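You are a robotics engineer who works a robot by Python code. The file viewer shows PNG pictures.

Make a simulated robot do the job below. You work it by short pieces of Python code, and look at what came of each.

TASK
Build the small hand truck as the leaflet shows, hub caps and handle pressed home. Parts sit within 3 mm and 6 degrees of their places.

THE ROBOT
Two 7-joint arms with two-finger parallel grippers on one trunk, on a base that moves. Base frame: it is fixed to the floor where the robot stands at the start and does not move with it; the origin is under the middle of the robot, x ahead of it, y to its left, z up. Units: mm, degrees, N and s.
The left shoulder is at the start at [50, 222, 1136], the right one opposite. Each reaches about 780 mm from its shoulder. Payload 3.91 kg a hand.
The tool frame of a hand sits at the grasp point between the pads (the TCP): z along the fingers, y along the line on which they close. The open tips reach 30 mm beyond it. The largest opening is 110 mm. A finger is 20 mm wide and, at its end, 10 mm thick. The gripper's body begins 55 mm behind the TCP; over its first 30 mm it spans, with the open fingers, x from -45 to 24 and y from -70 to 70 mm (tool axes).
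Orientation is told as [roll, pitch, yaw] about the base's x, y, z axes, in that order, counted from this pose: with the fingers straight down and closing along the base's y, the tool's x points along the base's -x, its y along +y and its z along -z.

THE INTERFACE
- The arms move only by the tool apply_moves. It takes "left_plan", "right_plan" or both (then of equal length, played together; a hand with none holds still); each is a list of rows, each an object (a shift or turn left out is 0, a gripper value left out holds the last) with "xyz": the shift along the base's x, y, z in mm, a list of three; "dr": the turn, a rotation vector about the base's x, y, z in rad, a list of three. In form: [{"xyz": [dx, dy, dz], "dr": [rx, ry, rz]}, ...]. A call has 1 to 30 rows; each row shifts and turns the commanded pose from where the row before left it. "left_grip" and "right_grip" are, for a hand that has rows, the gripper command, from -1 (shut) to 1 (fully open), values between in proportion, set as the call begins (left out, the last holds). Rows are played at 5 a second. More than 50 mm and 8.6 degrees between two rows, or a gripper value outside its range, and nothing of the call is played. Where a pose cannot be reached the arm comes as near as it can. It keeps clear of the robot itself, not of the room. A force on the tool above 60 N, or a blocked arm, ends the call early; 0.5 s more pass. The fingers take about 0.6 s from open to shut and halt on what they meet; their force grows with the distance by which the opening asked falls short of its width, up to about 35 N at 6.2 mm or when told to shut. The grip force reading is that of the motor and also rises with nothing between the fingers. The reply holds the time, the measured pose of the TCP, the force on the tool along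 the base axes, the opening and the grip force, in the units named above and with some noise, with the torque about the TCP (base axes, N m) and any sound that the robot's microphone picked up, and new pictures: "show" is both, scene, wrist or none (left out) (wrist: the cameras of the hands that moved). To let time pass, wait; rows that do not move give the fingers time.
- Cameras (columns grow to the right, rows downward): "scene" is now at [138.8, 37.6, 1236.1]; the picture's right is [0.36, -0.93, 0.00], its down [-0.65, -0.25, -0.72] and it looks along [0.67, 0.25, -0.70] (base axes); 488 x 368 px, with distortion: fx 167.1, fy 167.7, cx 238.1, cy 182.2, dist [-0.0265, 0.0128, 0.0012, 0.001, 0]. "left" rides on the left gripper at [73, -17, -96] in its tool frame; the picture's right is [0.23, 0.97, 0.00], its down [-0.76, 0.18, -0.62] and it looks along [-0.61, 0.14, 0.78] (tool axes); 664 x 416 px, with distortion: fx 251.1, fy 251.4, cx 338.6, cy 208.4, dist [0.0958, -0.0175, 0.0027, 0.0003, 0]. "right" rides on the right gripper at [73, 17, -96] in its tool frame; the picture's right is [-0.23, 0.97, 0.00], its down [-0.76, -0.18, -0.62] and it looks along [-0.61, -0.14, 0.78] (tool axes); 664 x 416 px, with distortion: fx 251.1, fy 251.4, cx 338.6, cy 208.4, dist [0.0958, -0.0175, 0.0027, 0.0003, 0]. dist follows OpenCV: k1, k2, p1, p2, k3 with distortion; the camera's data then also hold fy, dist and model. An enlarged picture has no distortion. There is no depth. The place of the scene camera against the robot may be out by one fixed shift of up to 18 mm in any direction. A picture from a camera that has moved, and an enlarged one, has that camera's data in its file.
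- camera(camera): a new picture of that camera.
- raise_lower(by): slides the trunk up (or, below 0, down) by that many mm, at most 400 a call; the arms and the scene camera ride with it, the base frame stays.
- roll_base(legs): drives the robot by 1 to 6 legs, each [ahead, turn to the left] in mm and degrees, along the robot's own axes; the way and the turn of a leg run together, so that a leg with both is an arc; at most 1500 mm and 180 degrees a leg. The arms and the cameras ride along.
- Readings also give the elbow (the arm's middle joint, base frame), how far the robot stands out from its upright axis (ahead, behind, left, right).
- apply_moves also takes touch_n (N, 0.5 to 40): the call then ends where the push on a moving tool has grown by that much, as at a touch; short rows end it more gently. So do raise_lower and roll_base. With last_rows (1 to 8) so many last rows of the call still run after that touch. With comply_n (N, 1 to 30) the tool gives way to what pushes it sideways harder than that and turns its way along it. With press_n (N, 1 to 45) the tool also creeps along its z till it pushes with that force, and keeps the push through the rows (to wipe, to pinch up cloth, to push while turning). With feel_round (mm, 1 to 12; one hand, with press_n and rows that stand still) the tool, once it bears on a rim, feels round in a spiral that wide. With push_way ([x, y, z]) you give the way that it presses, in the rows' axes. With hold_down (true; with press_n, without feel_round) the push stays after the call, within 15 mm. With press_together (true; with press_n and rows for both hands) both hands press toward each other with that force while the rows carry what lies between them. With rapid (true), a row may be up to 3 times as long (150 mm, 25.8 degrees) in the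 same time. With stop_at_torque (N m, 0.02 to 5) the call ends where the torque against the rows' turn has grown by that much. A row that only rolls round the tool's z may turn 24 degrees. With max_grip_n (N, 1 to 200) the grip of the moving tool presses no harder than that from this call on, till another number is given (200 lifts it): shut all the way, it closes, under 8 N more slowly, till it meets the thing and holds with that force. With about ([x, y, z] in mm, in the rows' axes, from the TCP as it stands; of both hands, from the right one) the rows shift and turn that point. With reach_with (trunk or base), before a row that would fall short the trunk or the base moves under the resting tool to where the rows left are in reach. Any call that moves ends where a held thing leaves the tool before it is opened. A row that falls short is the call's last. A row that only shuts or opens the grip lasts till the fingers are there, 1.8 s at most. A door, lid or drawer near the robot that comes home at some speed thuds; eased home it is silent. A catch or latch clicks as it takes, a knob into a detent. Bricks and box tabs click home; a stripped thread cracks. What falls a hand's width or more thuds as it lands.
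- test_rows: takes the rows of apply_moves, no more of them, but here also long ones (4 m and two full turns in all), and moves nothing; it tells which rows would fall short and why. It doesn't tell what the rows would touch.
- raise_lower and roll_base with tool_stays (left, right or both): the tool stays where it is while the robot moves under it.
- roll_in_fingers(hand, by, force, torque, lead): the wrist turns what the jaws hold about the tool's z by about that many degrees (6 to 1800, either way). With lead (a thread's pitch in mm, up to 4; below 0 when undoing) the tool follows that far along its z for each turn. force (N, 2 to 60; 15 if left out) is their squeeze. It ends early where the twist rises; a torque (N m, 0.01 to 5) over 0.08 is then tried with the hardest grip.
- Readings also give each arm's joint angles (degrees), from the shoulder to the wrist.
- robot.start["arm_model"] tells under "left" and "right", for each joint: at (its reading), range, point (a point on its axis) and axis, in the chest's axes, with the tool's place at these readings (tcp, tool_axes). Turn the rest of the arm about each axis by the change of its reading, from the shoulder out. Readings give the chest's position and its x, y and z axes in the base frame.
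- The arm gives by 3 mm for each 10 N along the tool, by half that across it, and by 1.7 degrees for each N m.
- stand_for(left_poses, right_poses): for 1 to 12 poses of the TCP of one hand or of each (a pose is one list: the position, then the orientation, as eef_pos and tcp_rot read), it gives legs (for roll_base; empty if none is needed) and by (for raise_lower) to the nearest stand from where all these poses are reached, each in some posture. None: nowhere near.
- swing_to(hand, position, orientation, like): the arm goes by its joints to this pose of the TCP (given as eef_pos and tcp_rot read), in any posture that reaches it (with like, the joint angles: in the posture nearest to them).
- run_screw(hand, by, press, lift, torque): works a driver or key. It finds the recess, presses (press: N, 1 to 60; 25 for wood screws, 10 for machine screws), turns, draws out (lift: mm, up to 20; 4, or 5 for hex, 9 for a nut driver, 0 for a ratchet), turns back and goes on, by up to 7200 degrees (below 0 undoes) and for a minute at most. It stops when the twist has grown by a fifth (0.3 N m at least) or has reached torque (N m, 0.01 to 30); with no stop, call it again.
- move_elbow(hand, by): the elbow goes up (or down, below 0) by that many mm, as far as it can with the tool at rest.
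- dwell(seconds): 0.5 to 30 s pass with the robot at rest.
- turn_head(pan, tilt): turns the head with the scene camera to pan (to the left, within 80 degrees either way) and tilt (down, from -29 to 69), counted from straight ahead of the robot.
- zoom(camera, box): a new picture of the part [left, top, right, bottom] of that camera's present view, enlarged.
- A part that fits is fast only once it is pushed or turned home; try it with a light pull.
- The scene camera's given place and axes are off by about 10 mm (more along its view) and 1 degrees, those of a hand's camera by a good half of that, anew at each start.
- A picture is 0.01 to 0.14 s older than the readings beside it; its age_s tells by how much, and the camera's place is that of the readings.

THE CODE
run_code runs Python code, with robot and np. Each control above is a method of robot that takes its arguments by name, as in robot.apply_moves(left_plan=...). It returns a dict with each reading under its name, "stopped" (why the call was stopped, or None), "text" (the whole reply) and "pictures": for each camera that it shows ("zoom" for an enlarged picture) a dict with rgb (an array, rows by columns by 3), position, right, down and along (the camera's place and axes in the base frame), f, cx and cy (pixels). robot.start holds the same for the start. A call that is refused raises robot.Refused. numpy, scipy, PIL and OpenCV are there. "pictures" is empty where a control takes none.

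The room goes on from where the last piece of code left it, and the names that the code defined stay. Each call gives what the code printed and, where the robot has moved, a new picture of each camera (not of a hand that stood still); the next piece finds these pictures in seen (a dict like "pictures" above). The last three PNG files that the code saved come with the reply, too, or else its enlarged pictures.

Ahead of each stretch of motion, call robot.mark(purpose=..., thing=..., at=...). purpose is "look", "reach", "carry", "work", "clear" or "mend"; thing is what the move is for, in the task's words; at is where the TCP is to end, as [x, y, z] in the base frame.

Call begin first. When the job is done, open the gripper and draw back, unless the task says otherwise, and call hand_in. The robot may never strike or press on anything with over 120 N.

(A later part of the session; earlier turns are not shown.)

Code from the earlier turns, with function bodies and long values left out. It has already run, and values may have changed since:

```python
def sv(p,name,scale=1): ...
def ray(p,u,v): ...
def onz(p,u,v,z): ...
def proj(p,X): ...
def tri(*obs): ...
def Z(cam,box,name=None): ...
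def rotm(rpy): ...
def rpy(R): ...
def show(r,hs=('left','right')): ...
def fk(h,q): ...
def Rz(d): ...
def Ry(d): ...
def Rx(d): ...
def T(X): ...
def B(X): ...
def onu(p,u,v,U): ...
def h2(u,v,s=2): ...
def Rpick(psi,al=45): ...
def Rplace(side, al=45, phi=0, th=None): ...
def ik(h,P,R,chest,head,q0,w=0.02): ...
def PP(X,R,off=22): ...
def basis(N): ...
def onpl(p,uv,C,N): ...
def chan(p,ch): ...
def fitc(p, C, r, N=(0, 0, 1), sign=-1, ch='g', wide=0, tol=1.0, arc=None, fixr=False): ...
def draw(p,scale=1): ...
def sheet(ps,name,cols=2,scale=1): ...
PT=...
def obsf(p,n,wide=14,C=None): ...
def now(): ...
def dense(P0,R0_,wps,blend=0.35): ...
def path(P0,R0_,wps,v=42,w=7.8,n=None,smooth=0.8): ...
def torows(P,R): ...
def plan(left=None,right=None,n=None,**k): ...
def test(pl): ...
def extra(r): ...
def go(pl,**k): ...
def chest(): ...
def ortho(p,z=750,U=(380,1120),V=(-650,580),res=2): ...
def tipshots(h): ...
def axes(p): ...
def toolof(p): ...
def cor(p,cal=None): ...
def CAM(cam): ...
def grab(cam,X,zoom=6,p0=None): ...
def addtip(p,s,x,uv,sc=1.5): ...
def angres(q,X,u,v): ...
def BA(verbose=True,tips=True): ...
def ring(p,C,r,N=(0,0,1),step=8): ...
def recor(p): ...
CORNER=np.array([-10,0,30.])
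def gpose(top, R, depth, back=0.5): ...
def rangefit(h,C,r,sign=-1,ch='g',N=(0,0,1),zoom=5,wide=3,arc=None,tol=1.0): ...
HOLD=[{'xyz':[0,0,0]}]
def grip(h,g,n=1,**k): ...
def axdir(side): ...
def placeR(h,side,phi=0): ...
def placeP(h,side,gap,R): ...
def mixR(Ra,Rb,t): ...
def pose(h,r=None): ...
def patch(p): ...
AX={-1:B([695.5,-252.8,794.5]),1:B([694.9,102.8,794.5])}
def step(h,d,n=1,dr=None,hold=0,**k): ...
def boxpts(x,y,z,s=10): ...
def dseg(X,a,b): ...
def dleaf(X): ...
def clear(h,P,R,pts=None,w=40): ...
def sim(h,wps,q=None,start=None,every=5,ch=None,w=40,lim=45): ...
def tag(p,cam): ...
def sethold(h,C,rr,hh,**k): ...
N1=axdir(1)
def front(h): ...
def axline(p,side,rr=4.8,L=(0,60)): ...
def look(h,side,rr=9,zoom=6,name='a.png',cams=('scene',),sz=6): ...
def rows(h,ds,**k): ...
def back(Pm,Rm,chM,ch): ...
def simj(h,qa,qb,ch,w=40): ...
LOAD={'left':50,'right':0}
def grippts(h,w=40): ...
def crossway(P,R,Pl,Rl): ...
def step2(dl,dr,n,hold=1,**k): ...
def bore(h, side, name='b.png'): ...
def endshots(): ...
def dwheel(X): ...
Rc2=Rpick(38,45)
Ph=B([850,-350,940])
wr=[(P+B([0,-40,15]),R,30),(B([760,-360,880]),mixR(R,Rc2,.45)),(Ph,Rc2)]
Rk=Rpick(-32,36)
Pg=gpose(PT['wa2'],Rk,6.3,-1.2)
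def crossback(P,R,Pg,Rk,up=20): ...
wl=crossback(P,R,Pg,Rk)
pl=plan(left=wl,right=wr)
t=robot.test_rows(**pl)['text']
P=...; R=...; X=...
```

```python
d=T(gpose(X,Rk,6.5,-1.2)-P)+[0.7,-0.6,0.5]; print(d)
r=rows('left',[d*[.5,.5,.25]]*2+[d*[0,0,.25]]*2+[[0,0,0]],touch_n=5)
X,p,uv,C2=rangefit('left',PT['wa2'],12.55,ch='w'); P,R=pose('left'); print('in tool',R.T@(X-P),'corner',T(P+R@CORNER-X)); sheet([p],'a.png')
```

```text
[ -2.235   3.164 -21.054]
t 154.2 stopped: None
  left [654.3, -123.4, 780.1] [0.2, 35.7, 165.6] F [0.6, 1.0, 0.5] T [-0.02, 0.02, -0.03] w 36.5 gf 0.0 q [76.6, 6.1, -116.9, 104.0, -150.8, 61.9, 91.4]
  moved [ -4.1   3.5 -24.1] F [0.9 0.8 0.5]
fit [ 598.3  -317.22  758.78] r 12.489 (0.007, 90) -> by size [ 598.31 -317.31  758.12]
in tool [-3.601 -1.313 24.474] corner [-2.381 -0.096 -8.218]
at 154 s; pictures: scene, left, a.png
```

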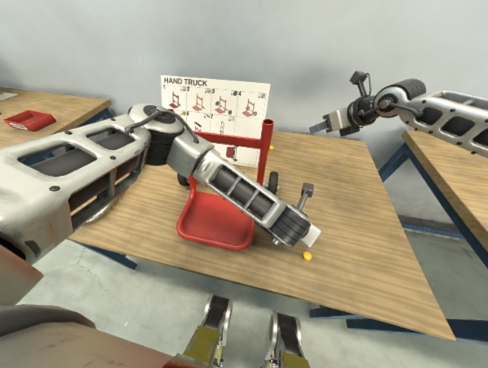

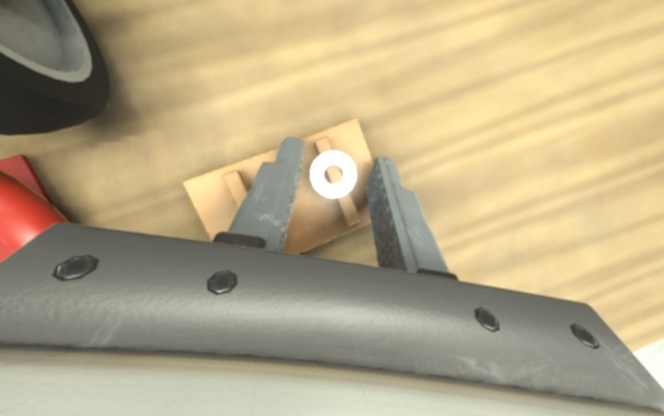

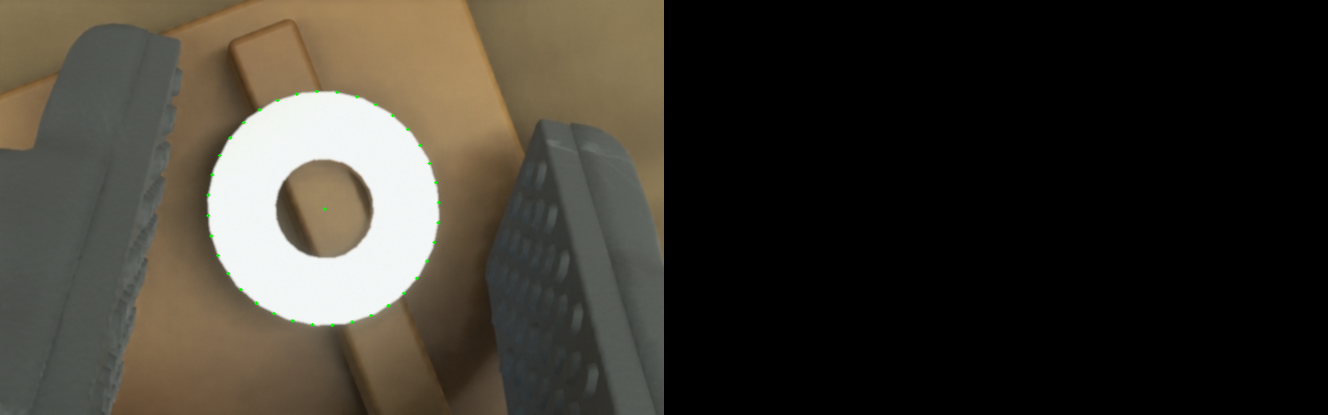

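```python
r=grip('left',-1); p=sethold('left',X,12.55,2.5,ch='w'); sheet([p],'c.png'); LOAD['left']=12.5
P,R=pose('left'); Rl=placeR('left',1,12); Pl=placeP('left',1,14,Rl)
def crossway(P,R,Pl,Rl):
    return [(P+B([-3,5,40]),R,25),(B([525,-235,835]),mixR(R,Rl,.08)),(B([510,-40,832]),mixR(R,Rl,.32)),(B([540,130,845]),mixR(R,Rl,.6)),(Pl+B([-25,18,20]),mixR(R,Rl,.97)),(Pl,Rl,15)]
wl=crossway(P,R,Pl,Rl); sim('left',wl,w=25,every=8); pl=plan(left=wl); pl['left_plan']+=[{'xyz':list(map(float,B([0,-2.5,0])))}]*2+HOLD
t=robot.test_rows(**pl)['text']; print(t,len(pl['left_plan']))
if t.startswith('every') and 23<r['left_grip_width']<25.5:
    robot.mark(purpose='carry',thing='second washer',at=list(placeP('left',1,-14,Rl).round()))
    r=go(pl); ps=look('left',1,rr=12.55); q=bore('left',1)
```

```text
t 154.7 stopped: None
  left [654.3, -123.4, 780.2] [-0.1, 36.1, 165.3] F [-0.1, -0.4, 0.0] T [-0.02, 0.01, -0.02] w 23.5 gf 35.2 q [76.6, 6.0, -117.0, 104.0, -151.2, 62.2, 91.6]
fit [ 597.69 -318.18  758.12] r 12.612 (0.049, 78) -> by size [ 597.67 -318.09  758.79]
{'top': array([-3.556, -0.247, 23.909]), 'ax': array([-0.589,  0.001,  0.808]), 'h': 2.5}
8 [  84.   60. -121.  140. -144.   48.   94.] e0 elbow [ 419.  240. 1106.] wrist [454. -25. 998.] tcp [514. -97. 833.]
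16 [  93.   85. -122.   95.  -46.   56.   31.] e0 elbow [ 301.  286. 1124.] wrist [553. 259. 985.] tcp [571. 137. 840.]
24 [  74.   54. -117.   45.   -8.   74.   44.] e0 elbow [ 439.  220. 1071.] wrist [669. 296. 914.] tcp [693. 142. 805.]
  clear {'fing/table': (23, 1), 'fing/frame': (37, 9), 'fing/wheel': (22, 24), 'cam/table': (24, 24), 'load/table': (29, 1), 'load/wheel': (28, 24), 'elbow/frame': (38, 2)}
every row is in reach 27
t 160.3 stopped: None
  left [619.8, 337.8, 804.1] [20.2, -52.1, -88.7] F [-0.7, 0.1, -0.2] T [-0.01, 0.01, 0.0] w 23.5 gf 35.4 q [74.1, 54.9, -116.4, 47.6, -9.5, 72.9, 44.1]
front-tip [-0.39  9.81 -0.49] axis [ 0.005 -1.    -0.001]
px per mm [1, 0, 0] [41.1 -0.6]
px per mm [0, 0, 1] [ 1.  41.6]
at 160 s; pictures: scene, left, c.png, a.png, b.png
```

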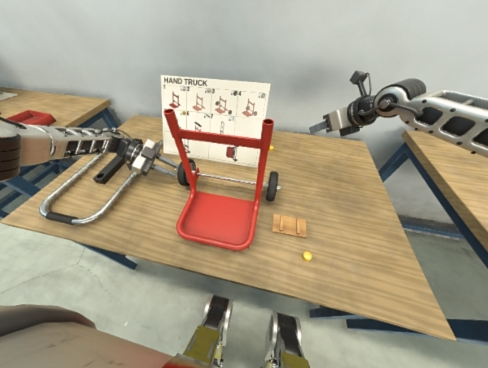

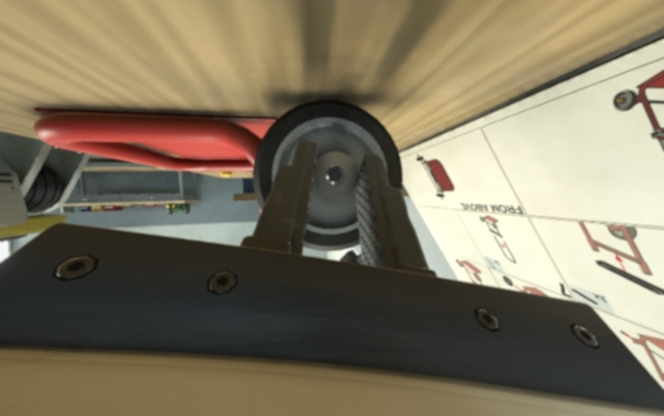

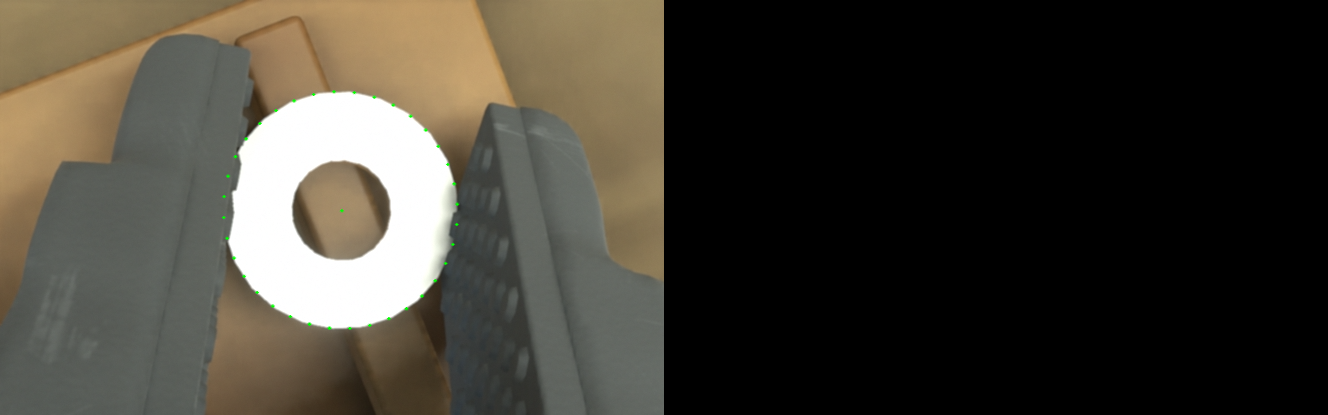

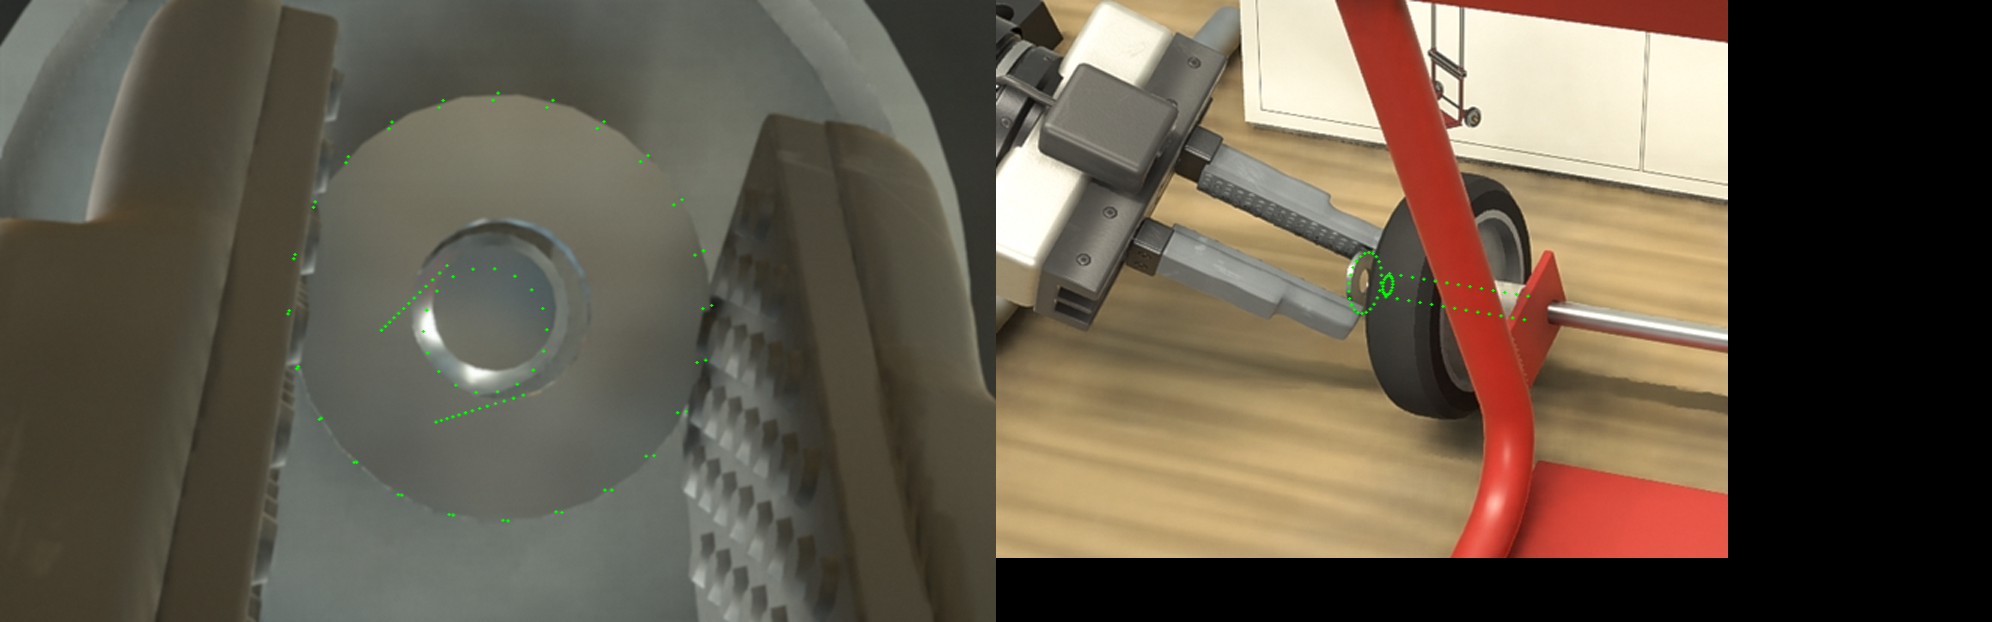

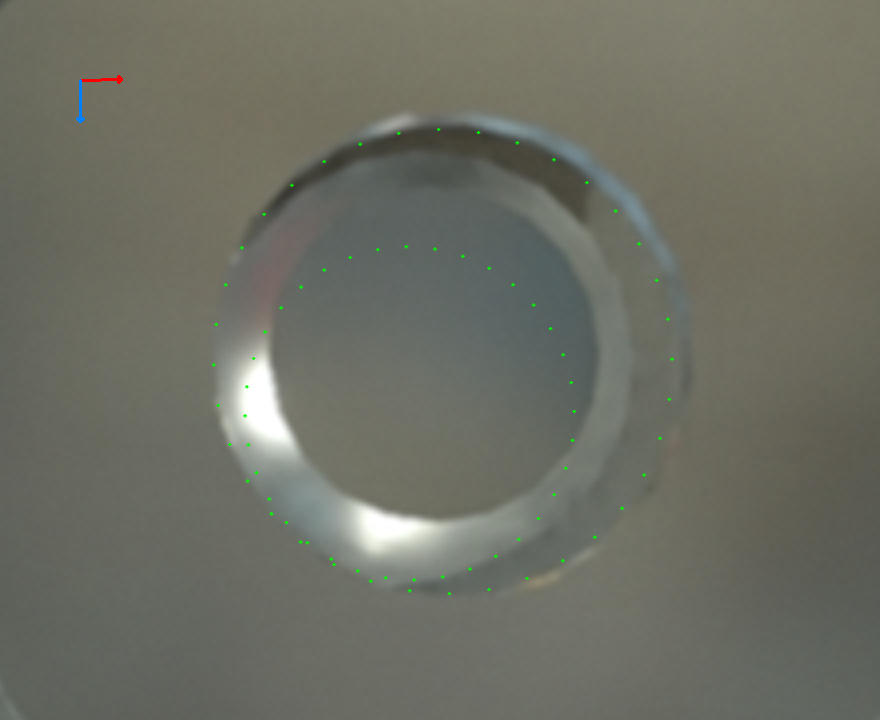

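```python
AX[1]=AX[1]+B([0.6,0,-1.2])
r=step('left',[0.8,-6.8,-1.0],3,hold=1)
ps=look('left',1,rr=12.55); q=bore('left',1)
```

```text
t 161.3 stopped: None
  left [621.3, 331.3, 804.6] [20.2, -52.1, -88.7] F [0.2, -0.9, 0.0] T [0.01, 0.01, 0.0] w 23.5 gf 34.6 q [74.4, 54.9, -116.3, 49.2, -9.7, 71.5, 44.7]
  moved [-0.5 -6.7  0.5] F [-0.1 -0.9  0. ]
front-tip [-1.49  3.16  1.21] axis [ 0.005 -1.    -0.001]
px per mm [1, 0, 0] [42.9 -0.6]
px per mm [0, 0, 1] [ 1.1 43.6]
at 161 s; pictures: scene, left, a.png, b.png
```

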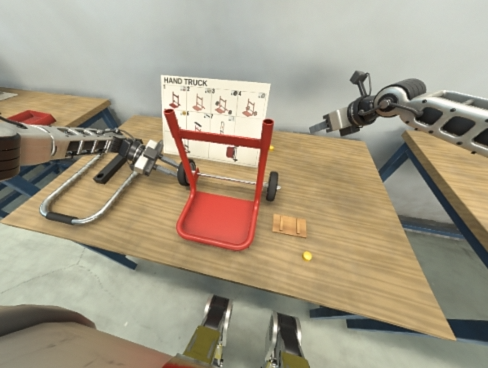

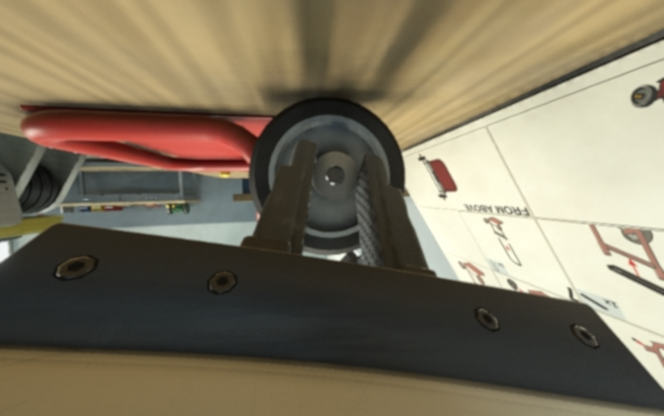

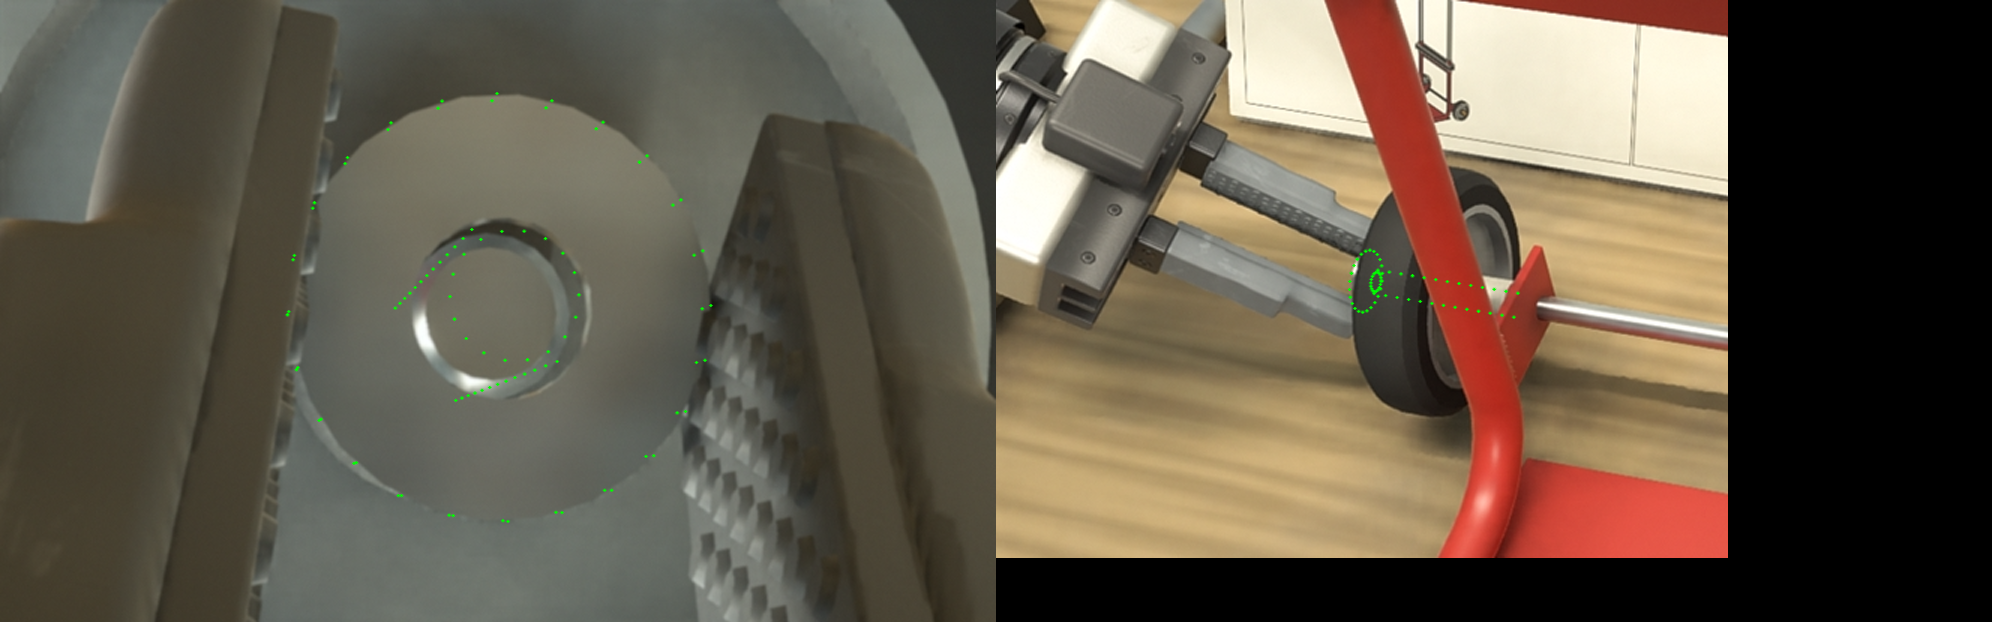

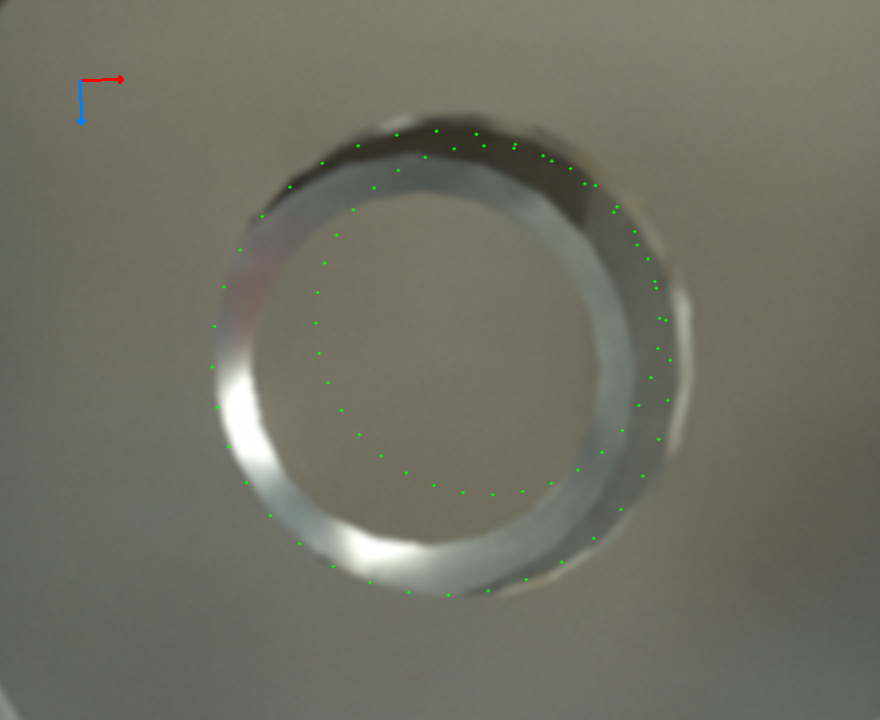

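```python
AX[1]=B([694.7,104.5,793.1])
r=rows('left',[[0,-1.2,0],[0,-1.2,0],[0,-1.2,0],[0,-1.5,0],[0,-2,0],[0,-2.5,0],[0,-2.5,0],[0,-2,0],[0,-1.5,0],[0,-1.5,0],[0,-1.2,0],[0,-1.2,0]],comply_n=1.5,touch_n=5)
ps=look('left',1,rr=12.55)
```

```text
>> stopped in row 10 (left hand): the force on the tool changed by as much as was asked; the commanded pose now lies on the row's line, as far along as the tool got
t 163.8 stopped: stopped in row 10 (left hand): the force on the tool changed by as much as was asked; the commanded pose now lies on the row's line, as far along as the tool got
  left [626.2, 319.5, 805.2] [20.2, -51.9, -88.6] F [1.2, 1.2, 0.1] T [-0.03, -0.01, -0.03] w 23.5 gf 34.9 q [75.2, 55.8, -116.3, 53.2, -10.6, 68.3, 45.9]
  moved [  1.2 -12.7   0.6] F [1.5 0.8 0.1]
front-tip [ 0.46 -9.53  0.99] axis [ 0.007 -1.    -0.004]
at 164 s; pictures: scene, left, a.png
```

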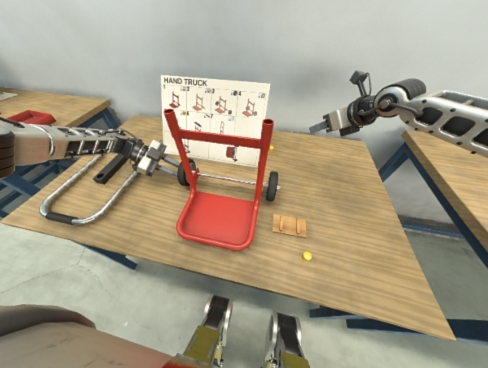

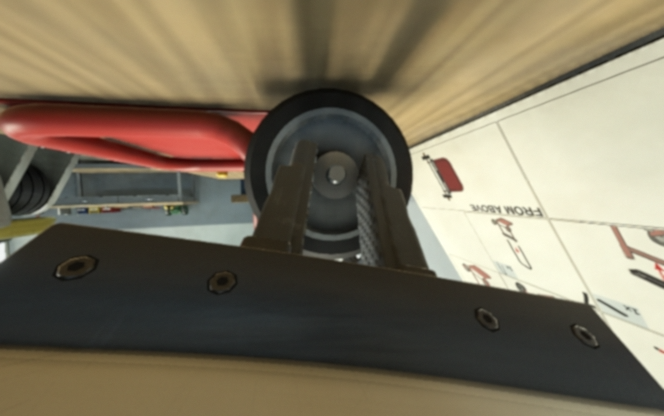

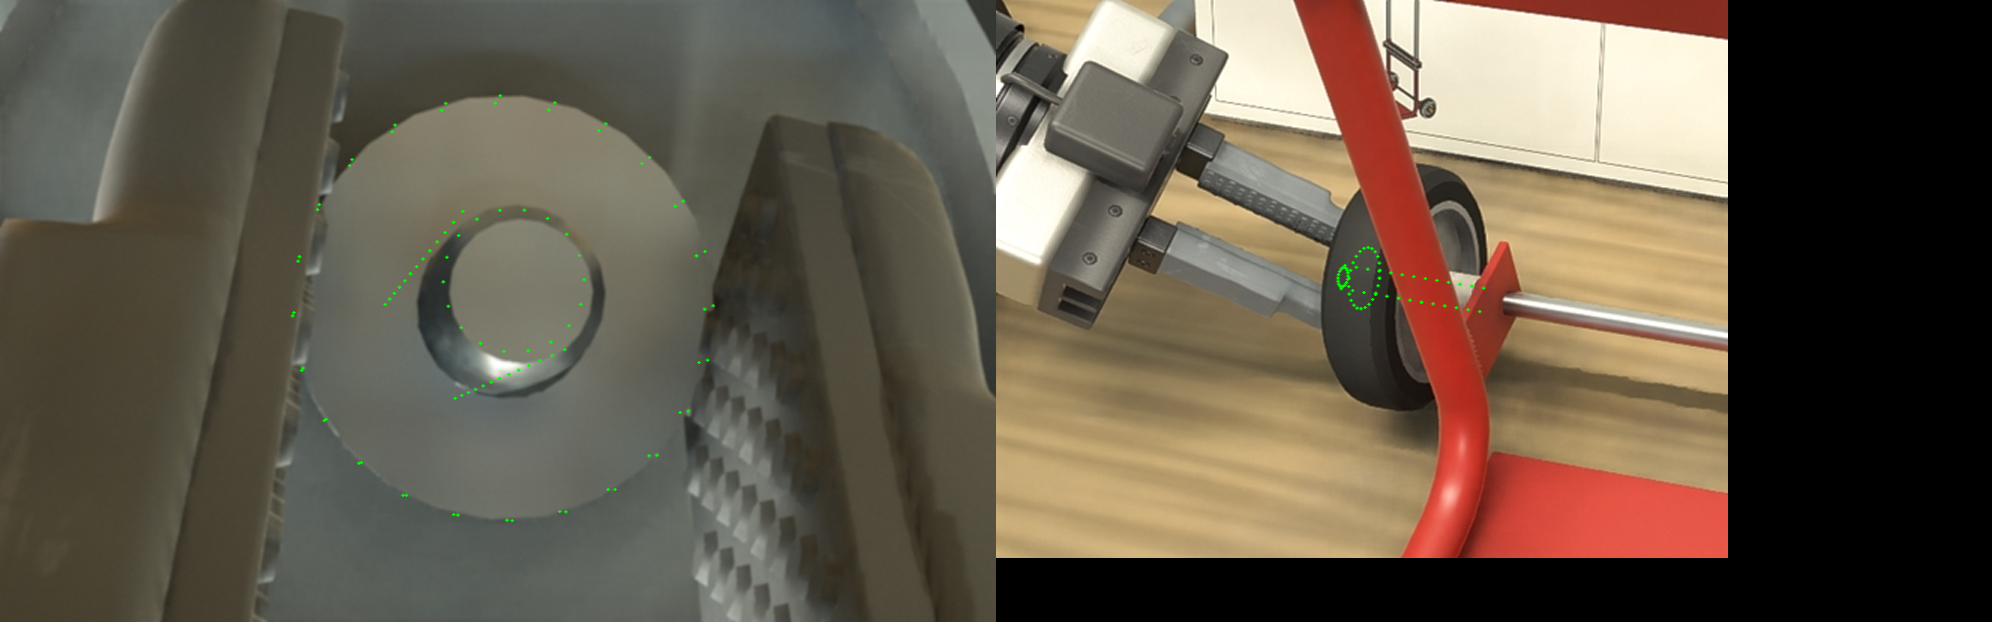

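```python
robot.mark(purpose='clear',thing='second washer',at=list((pose('left')[0]+B([0,45,20])).round()))
r=go({'left_plan':[{'xyz':list(map(float,B([0,0.4,0])))}]+HOLD},left_grip=-0.27); LOAD['left']=0
def rimfit(h,side,rr=36.5):
    N=axdir(side); C=AX[side]+N*17; p=grab(h,C,2.6)
    C2,r2,uv,qq=fitc(p,C,rr,N=N,sign=-1,wide=3,tol=1.2); X=p['position']+(C2-p['position'])*rr/r2
    print('rim',T(C2).round(2),round(r2,3),qq,'by size',T(X).round(2)); return X,p
Xr,p=rimfit('left',1); q=grab('left',AX[1],6); ring(q,AX[1],4,N1,20); ring(q,Xr-axdir(1)*17,4,N1,5); ring(q,Xr-axdir(1)*9.5,12.5,N1,10)
sheet([p,q],'a.png',2,1.5)
P,R=pose('left'); PT['cap1'][2]=756
for psi,al in ((-55,42),(-65,42),(-50,38)):
    Rk=Rpick(psi,al); Pg=gpose(PT['cap1'],Rk,12.5,0); qq,e,pts=ik('left',Pg,Rk,*chest(),[78,10,-114,110,-148,50,70]); print(psi,al,qq.round(),round(e),{k:round(v) for k,v in clear('left',Pg,Rk,pts,40).items() if v<50})
```

```text
t 164.6 stopped: None
  left [626.2, 319.5, 805.1] [20.2, -51.9, -88.6] F [0.2, -0.9, -0.3] T [-0.01, 0.03, -0.01] w 40.6 gf 0.1 q [75.2, 55.8, -116.3, 53.2, -10.6, 68.3, 45.9]
rim [695.25  87.5  793.12] 37.54 (0.008, 64) by size [694.75  91.49 793.45]
-55 42 [  68.   10. -116.  113. -164.   57.   76.] 7 {'fing/table': 4, 'body/table': 43}
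-65 42 [  69.   13. -117.  113. -164.   47.   68.] 0 {'fing/table': 4, 'body/table': 43}
-50 38 [  68.    7. -116.  113. -162.   62.   81.] 0 {'fing/table': 4, 'body/table': 49}
at 165 s; pictures: scene, left, a.png
```

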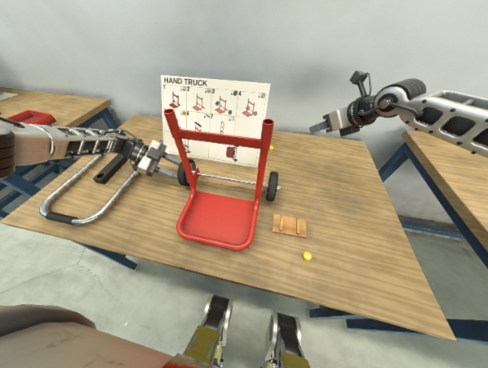

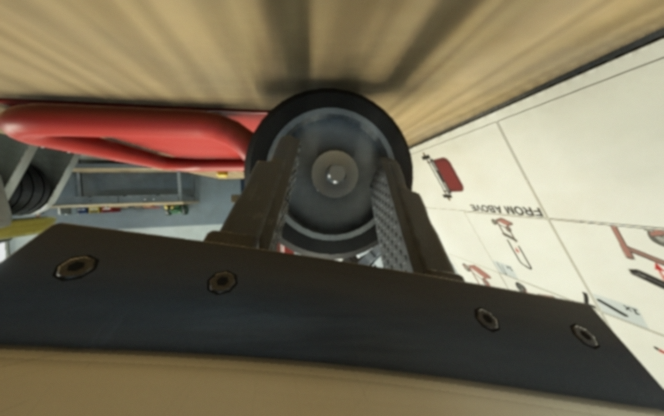

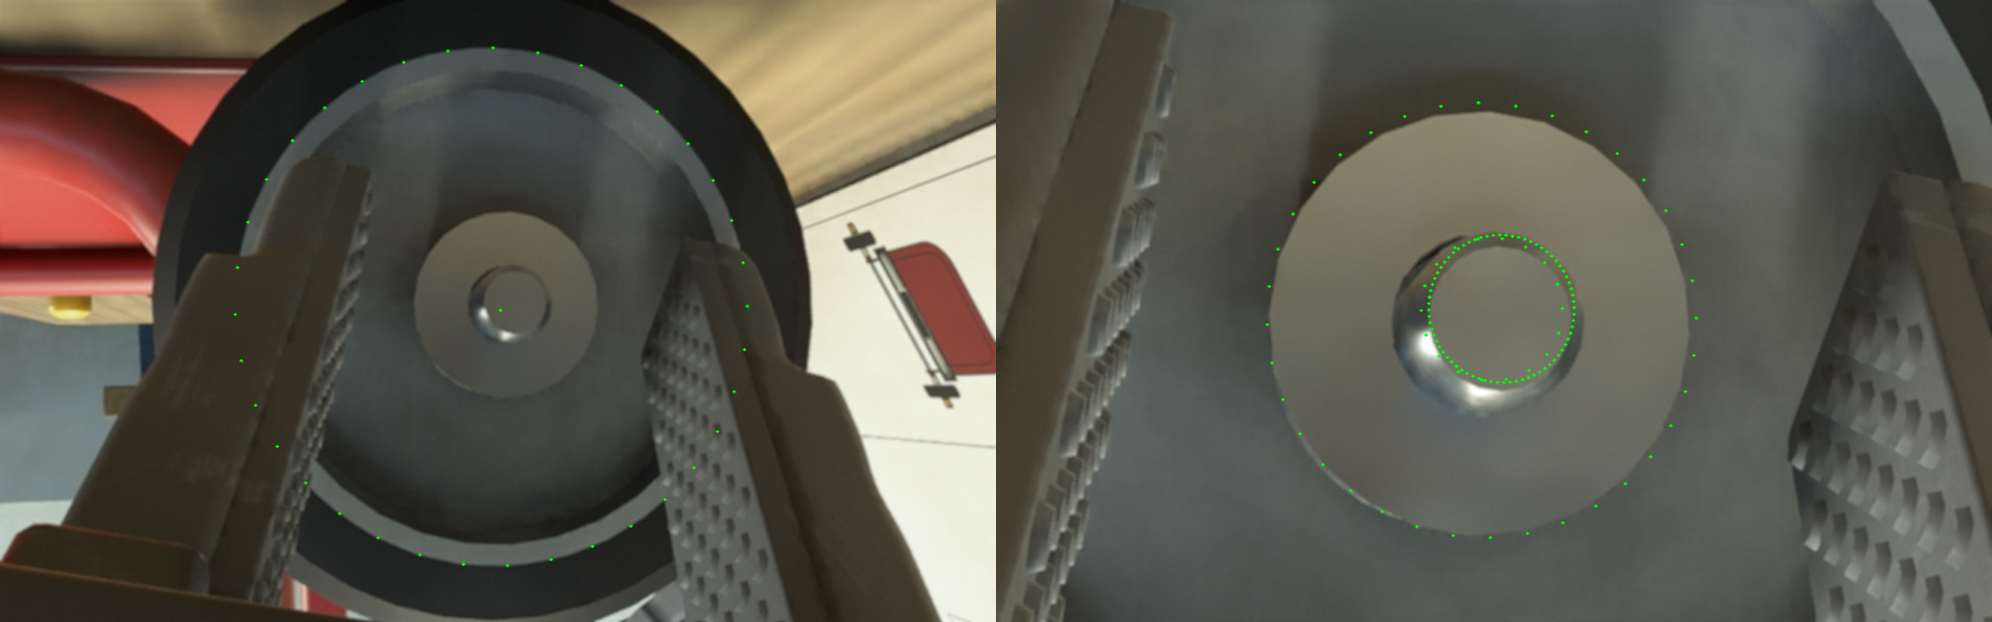

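```python
Xr,p=rimfit('left',1,37.1); Xt=onpl(q,h2(503,317,1.5),AX[1],N1)[0]; print('tip-rim',T(Xt-Xr)); RIMOFF={1:T(Xt-Xr)}
Rk=Rpick(-66,38); Pg=gpose(PT['cap1'],Rk,12.5,-0.5)
def crossback(P,R,Pg,Rk,up=20):
    return [(P+B([-3,35,15]),R,30),(B([630,160,840]),mixR(R,Rk,.15)),(B([540,125,845]),mixR(R,Rk,.38)),(B([510,-40,832]),mixR(R,Rk,.62)),(B([510,-235,835]),mixR(R,Rk,.88)),(Pg+B([-3,10,50]),Rk),(Pg+[0,0,up],Rk,22)]
wl=crossback(P,R,Pg,Rk); sim('left',wl,w=40,every=6); pl=plan(left=wl); pl['left_plan']+=HOLD
t=robot.test_rows(**pl)['text']; print(t)
if t.startswith('every'):
    robot.mark(purpose='reach',thing='hub cap',at=list(Pg.round()))
    r=go(pl)
    X,p,uv,C2=rangefit('left',PT['cap1'],10.5); P,R=pose('left'); print('in tool',R.T@(X-P),'err',T(P-Pg)); sheet([p],'a.png')
```

```text
rim [695.25  87.5  793.12] 37.539 (0.006, 64) by size [695.04  89.18 793.26]
tip-rim [ 0.069 15.318  0.299]
6 [  83.   76. -116.   77.  -28.   67.   23.] e0 elbow [ 348.  274. 1113.] wrist [594. 296. 963.] tcp [607. 151. 841.]
12 [  84.   87. -116.  116.  -56.   44.    7.] e0 elbow [ 290.  287. 1120.] wrist [512. 167. 979.] tcp [524.  40. 838.]
18 [  74.   51. -109.  133. -132.   39.   57.] e0 elbow [ 450.  210. 1069.] wrist [480. -64. 985.] tcp [ 510. -176.  834.]
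24 [  68.   14. -110.  115. -152.   52.   56.] e0 elbow [ 527.   45. 1014.] wrist [ 459. -226.  943.] tcp [ 506. -333.  793.]
  clear {'fing/table': (24, 24), 'fing/frame': (33, 14), 'fing/wheel': (12, 1), 'cam/table': (31, 1), 'cam/frame': (27, 14)}
every row is in reach
t 169.9 stopped: None
  left [582.6, -166.6, 792.8] [-0.1, 38.1, 131.2] F [0.4, 0.0, 0.1] T [0.0, 0.02, 0.0] w 40.6 gf 0.1 q [69.4, 13.4, -111.9, 114.6, -153.2, 51.3, 58.6]
fit [ 512.28 -342.13  756.  ] r 10.555 (0.048, 89) -> by size [ 512.3  -342.02  756.78]
in tool [-13.456  -1.125  35.223] err [ 0.517  0.492 19.503]
at 170 s; pictures: scene, left, a.png
```

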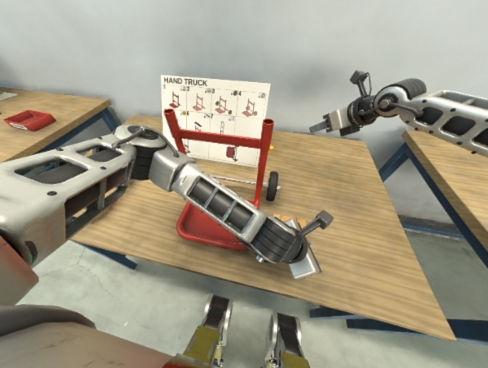

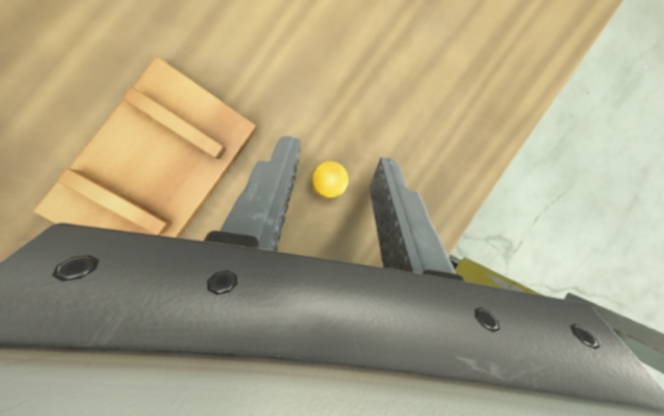

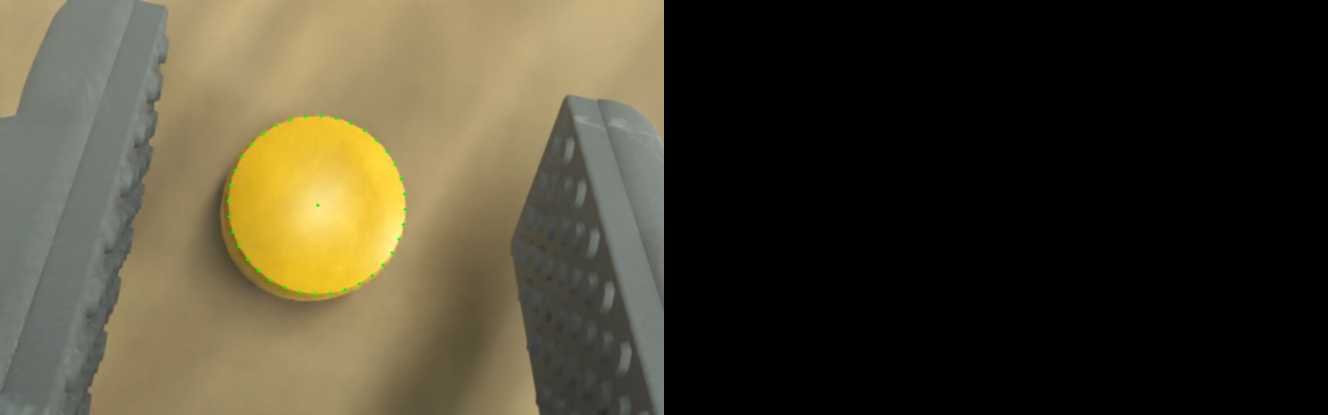

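```python
d=T(gpose(X,Rk,12.8,-0.5)-P); print(d)
r=rows('left',[d*[.5,.5,.25]]*2+[d*[0,0,.25]]*2+[[0,0,0]],touch_n=5)
X,p,uv,C2=rangefit('left',PT['cap1'],10.5); P,R=pose('left'); c_=T(P+R@CORNER-X); print('in tool',R.T@(X-P),'corner',c_)
if abs((R.T@(X-P))[1])<2.5 and c_[2]<-11 and np.hypot(*c_[:2])<3.5:
    r=grip('left',-1); p=sethold('left',X,10.5,15.3); LOAD['left']=11
sheet([p],'a.png')
P,R=pose('left'); Rl=placeR('left',1,14); Pl=placeP('left',1,16,Rl)
wl=crossway(P,R,Pl,Rl); wl[1]=(B([512,-235,835]),mixR(R,Rl,.12)); wl[2]=(B([508,-40,832]),mixR(R,Rl,.38))
ql=sim('left',wl,w=22,every=8); pl=plan(left=wl); test(pl)
c,hd=chest()
for turn,fw,dz in ((18,0,0),(18,20,0),(15,25,-60),(12,25,-90)):
    c2=c+Rz(hd+turn/2)@[fw,0,dz]
    q1,e1,pts=ik('left',Pl,Rl,c2,hd+turn,ql); Pg=gpose(PT['cap2'],Rc2,12.8,0)
    q2,e2,pts2=ik('right',Pg,Rc2,c2,hd+turn,[75,10,-88,40,-100,30,-10]); print(turn,fw,dz,q1.round(),round(e1),q2.round(),round(e2),{k:round(v) for k,v in clear('right',Pg,Rc2,pts2,40).items() if v<50})
```

```text
[  1.089   0.423 -19.023]
t 171.1 stopped: None
  left [581.4, -166.8, 772.7] [-0.2, 38.0, 131.4] F [0.1, -0.5, 0.4] T [-0.05, -0.02, 0.0] w 40.6 gf 0.1 q [67.0, 13.4, -112.7, 112.1, -155.4, 49.7, 58.1]
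  moved [ -1.2   0.2 -20.1] F [-0.1 -0.5  0.4]
fit [ 510.3  -342.06  756.  ] r 10.414 (0.014, 77) -> by size [ 510.25 -342.24  754.93]
in tool [-2.154 -0.149 20.871] corner [ -0.337   0.465 -12.024]
t 171.7 stopped: None
  left [580.3, -168.2, 774.8] [-0.2, 38.0, 131.4] F [0.5, -0.1, 0.0] T [0.02, 0.05, 0.0] w 20.7 gf 34.9 q [67.0, 13.4, -112.6, 112.3, -155.4, 50.0, 58.2]
fit [ 508.89 -343.78  754.93] r 10.626 (0.048, 78) -> by size [ 508.96 -343.52  756.5 ]
{'top': array([-2.227, -0.195, 21.478]), 'ax': array([-0.616,  0.003,  0.788]), 'h': 15.3}
8 [  79.   65. -116.  133. -117.   30.   48.] e0 elbow [ 396.  254. 1097.] wrist [482.   4. 982.] tcp [ 509. -111.  833.]
16 [  82.   85. -112.   91.  -38.   60.   11.] e0 elbow [ 302.  286. 1118.] wrist [551. 275. 972.] tcp [567. 139. 841.]
24 [  73.   58. -112.   48.  -14.   73.   43.] e0 elbow [ 425.  233. 1074.] wrist [659. 307. 922.] tcp [687. 158. 808.]
25 [  72.   56. -112.   47.  -13.   73.   43.] e0 elbow [ 430.  228. 1070.] wrist [663. 304. 918.] tcp [692. 154. 804.]
  clear {'fing/table': (18, 1), 'fing/frame': (37, 10), 'fing/wheel': (34, 25), 'cam/table': (27, 25), 'cam/frame': (29, 10), 'load/table': (14, 1), 'load/frame': (38, 9), 'load/wheel': (30, 25)}
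rows {'left_plan': 25}
every row is in reach
18 0 0 [  70.   18. -105.    8.  -22.   88.   44.] 13 [ 65.  20. -84.  35. -94.  24. -10.] 0 {'fing/leaf': 43, 'fing/table': 5, 'body/leaf': 5, 'body/table': 39, 'cam/leaf': 39}
18 20 0 [  70.   19. -113.    9.  -14.   90.   43.] 1 [  65.   26.  -88.   48. -106.   23.    7.] 0 {'fing/leaf': 43, 'fing/table': 5, 'body/leaf': 5, 'body/table': 39, 'cam/leaf': 39}
15 25 -60 [  82.   40. -114.   46.  -18.   76.   52.] 0 [  71.   27.  -89.   56. -109.   30.   13.] 0 {'fing/leaf': 43, 'fing/table': 5, 'body/leaf': 5, 'body/table': 39, 'cam/leaf': 39}
12 25 -90 [  87.   48. -114.   55.  -20.   75.   56.] 0 [  75.   23.  -89.   54. -106.   33.   10.] 0 {'fing/leaf': 43, 'fing/table': 5, 'body/leaf': 5, 'body/table': 39, 'cam/leaf': 39}
at 172 s; pictures: scene, left, a.png
```

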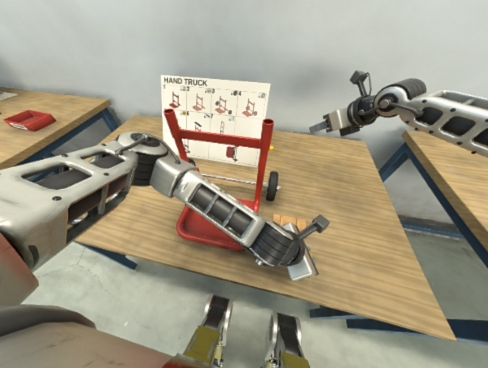

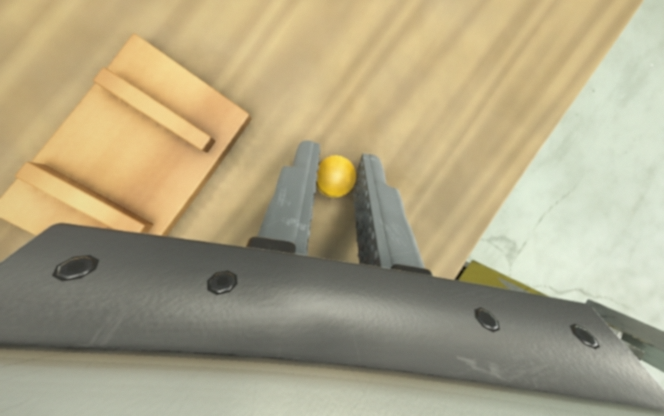

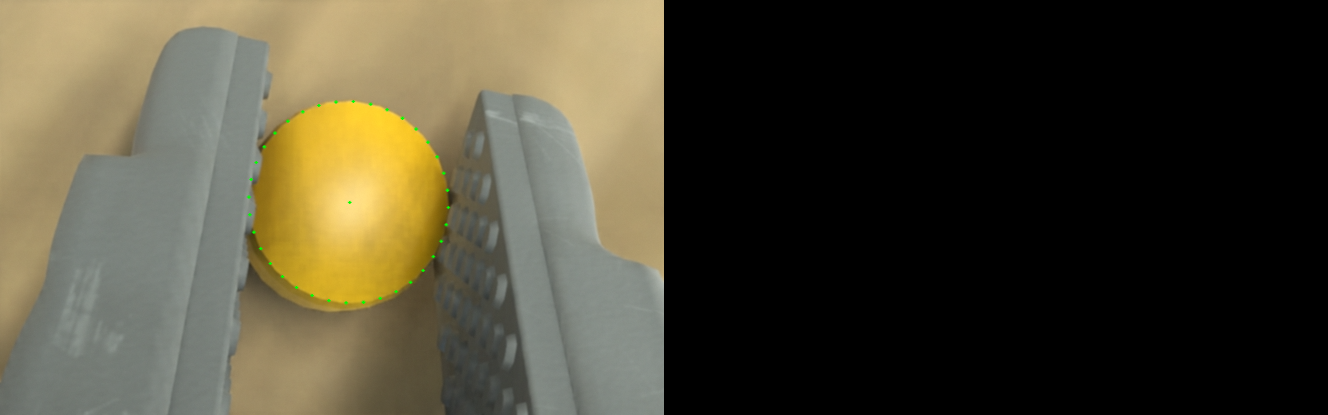

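```python
Pl=placeP('left',1,20,Rl)+[0,0,4]
wl=crossway(P,R,Pl,Rl); wl[1]=(B([510,-235,835]),mixR(R,Rl,.12)); wl[2]=(B([505,-40,832]),mixR(R,Rl,.38)); pl=plan(left=wl); test(pl)
robot.mark(purpose='carry',thing='hub cap',at=list(Pl.round()))
r=go(pl)
c,hd=chest(); c2=c+Rz(hd+4)@[35,0,-120]
for psi,al in ((50,45),(56,45),(56,50)):
    Rk=Rpick(psi,al); Pg=gpose(PT['cap2'],Rk,12.8,0)
    q2,e2,pts2=ik('right',Pg,Rk,c2,hd+8,[75,10,-88,40,-80,30,-20]); print(q2.round(),round(e2),{k:round(v) for k,v in clear('right',Pg,Rk,pts2,40).items() if v<50})
P,R=pose('right'); print(T(c2+Rz(8)@(P-c)),{k:round(v) for k,v in clear('right',c2+Rz(8)@(P-c),Rz(8)@R).items() if v<80})
ps=look('left',1,rr=10.5)
```

```text
rows {'left_plan': 25}
every row is in reach
t 177.2 stopped: None
  left [616.8, 357.2, 807.3] [22.6, -49.6, -89.8] F [-0.3, 0.1, 1.0] T [-0.02, -0.02, -0.03] w 20.7 gf 35.5 q [74.7, 55.4, -117.4, 45.4, -9.2, 73.0, 41.8]
[ 79.  18. -90.  46. -81.  37. -21.] 0 {'fing/table': 5, 'body/leaf': 20, 'body/table': 39, 'cam/leaf': 39}
[ 77.  16. -84.  40. -75.  42. -36.] 0 {'fing/table': 5, 'body/leaf': 28, 'body/table': 39, 'cam/leaf': 40}
[ 74.  19. -82.  45. -74.  38. -38.] 0 {'fing/table': 5, 'body/leaf': 34, 'body/table': 31, 'cam/leaf': 47}
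[ 895.903 -256.229  818.9  ] {'fing/leaf': 54, 'fing/table': 52, 'body/wheel': 71}
front-tip [ 3.44 19.58  2.97] axis [ 0.012 -1.    -0.002]
at 177 s; pictures: scene, left, a.png
```

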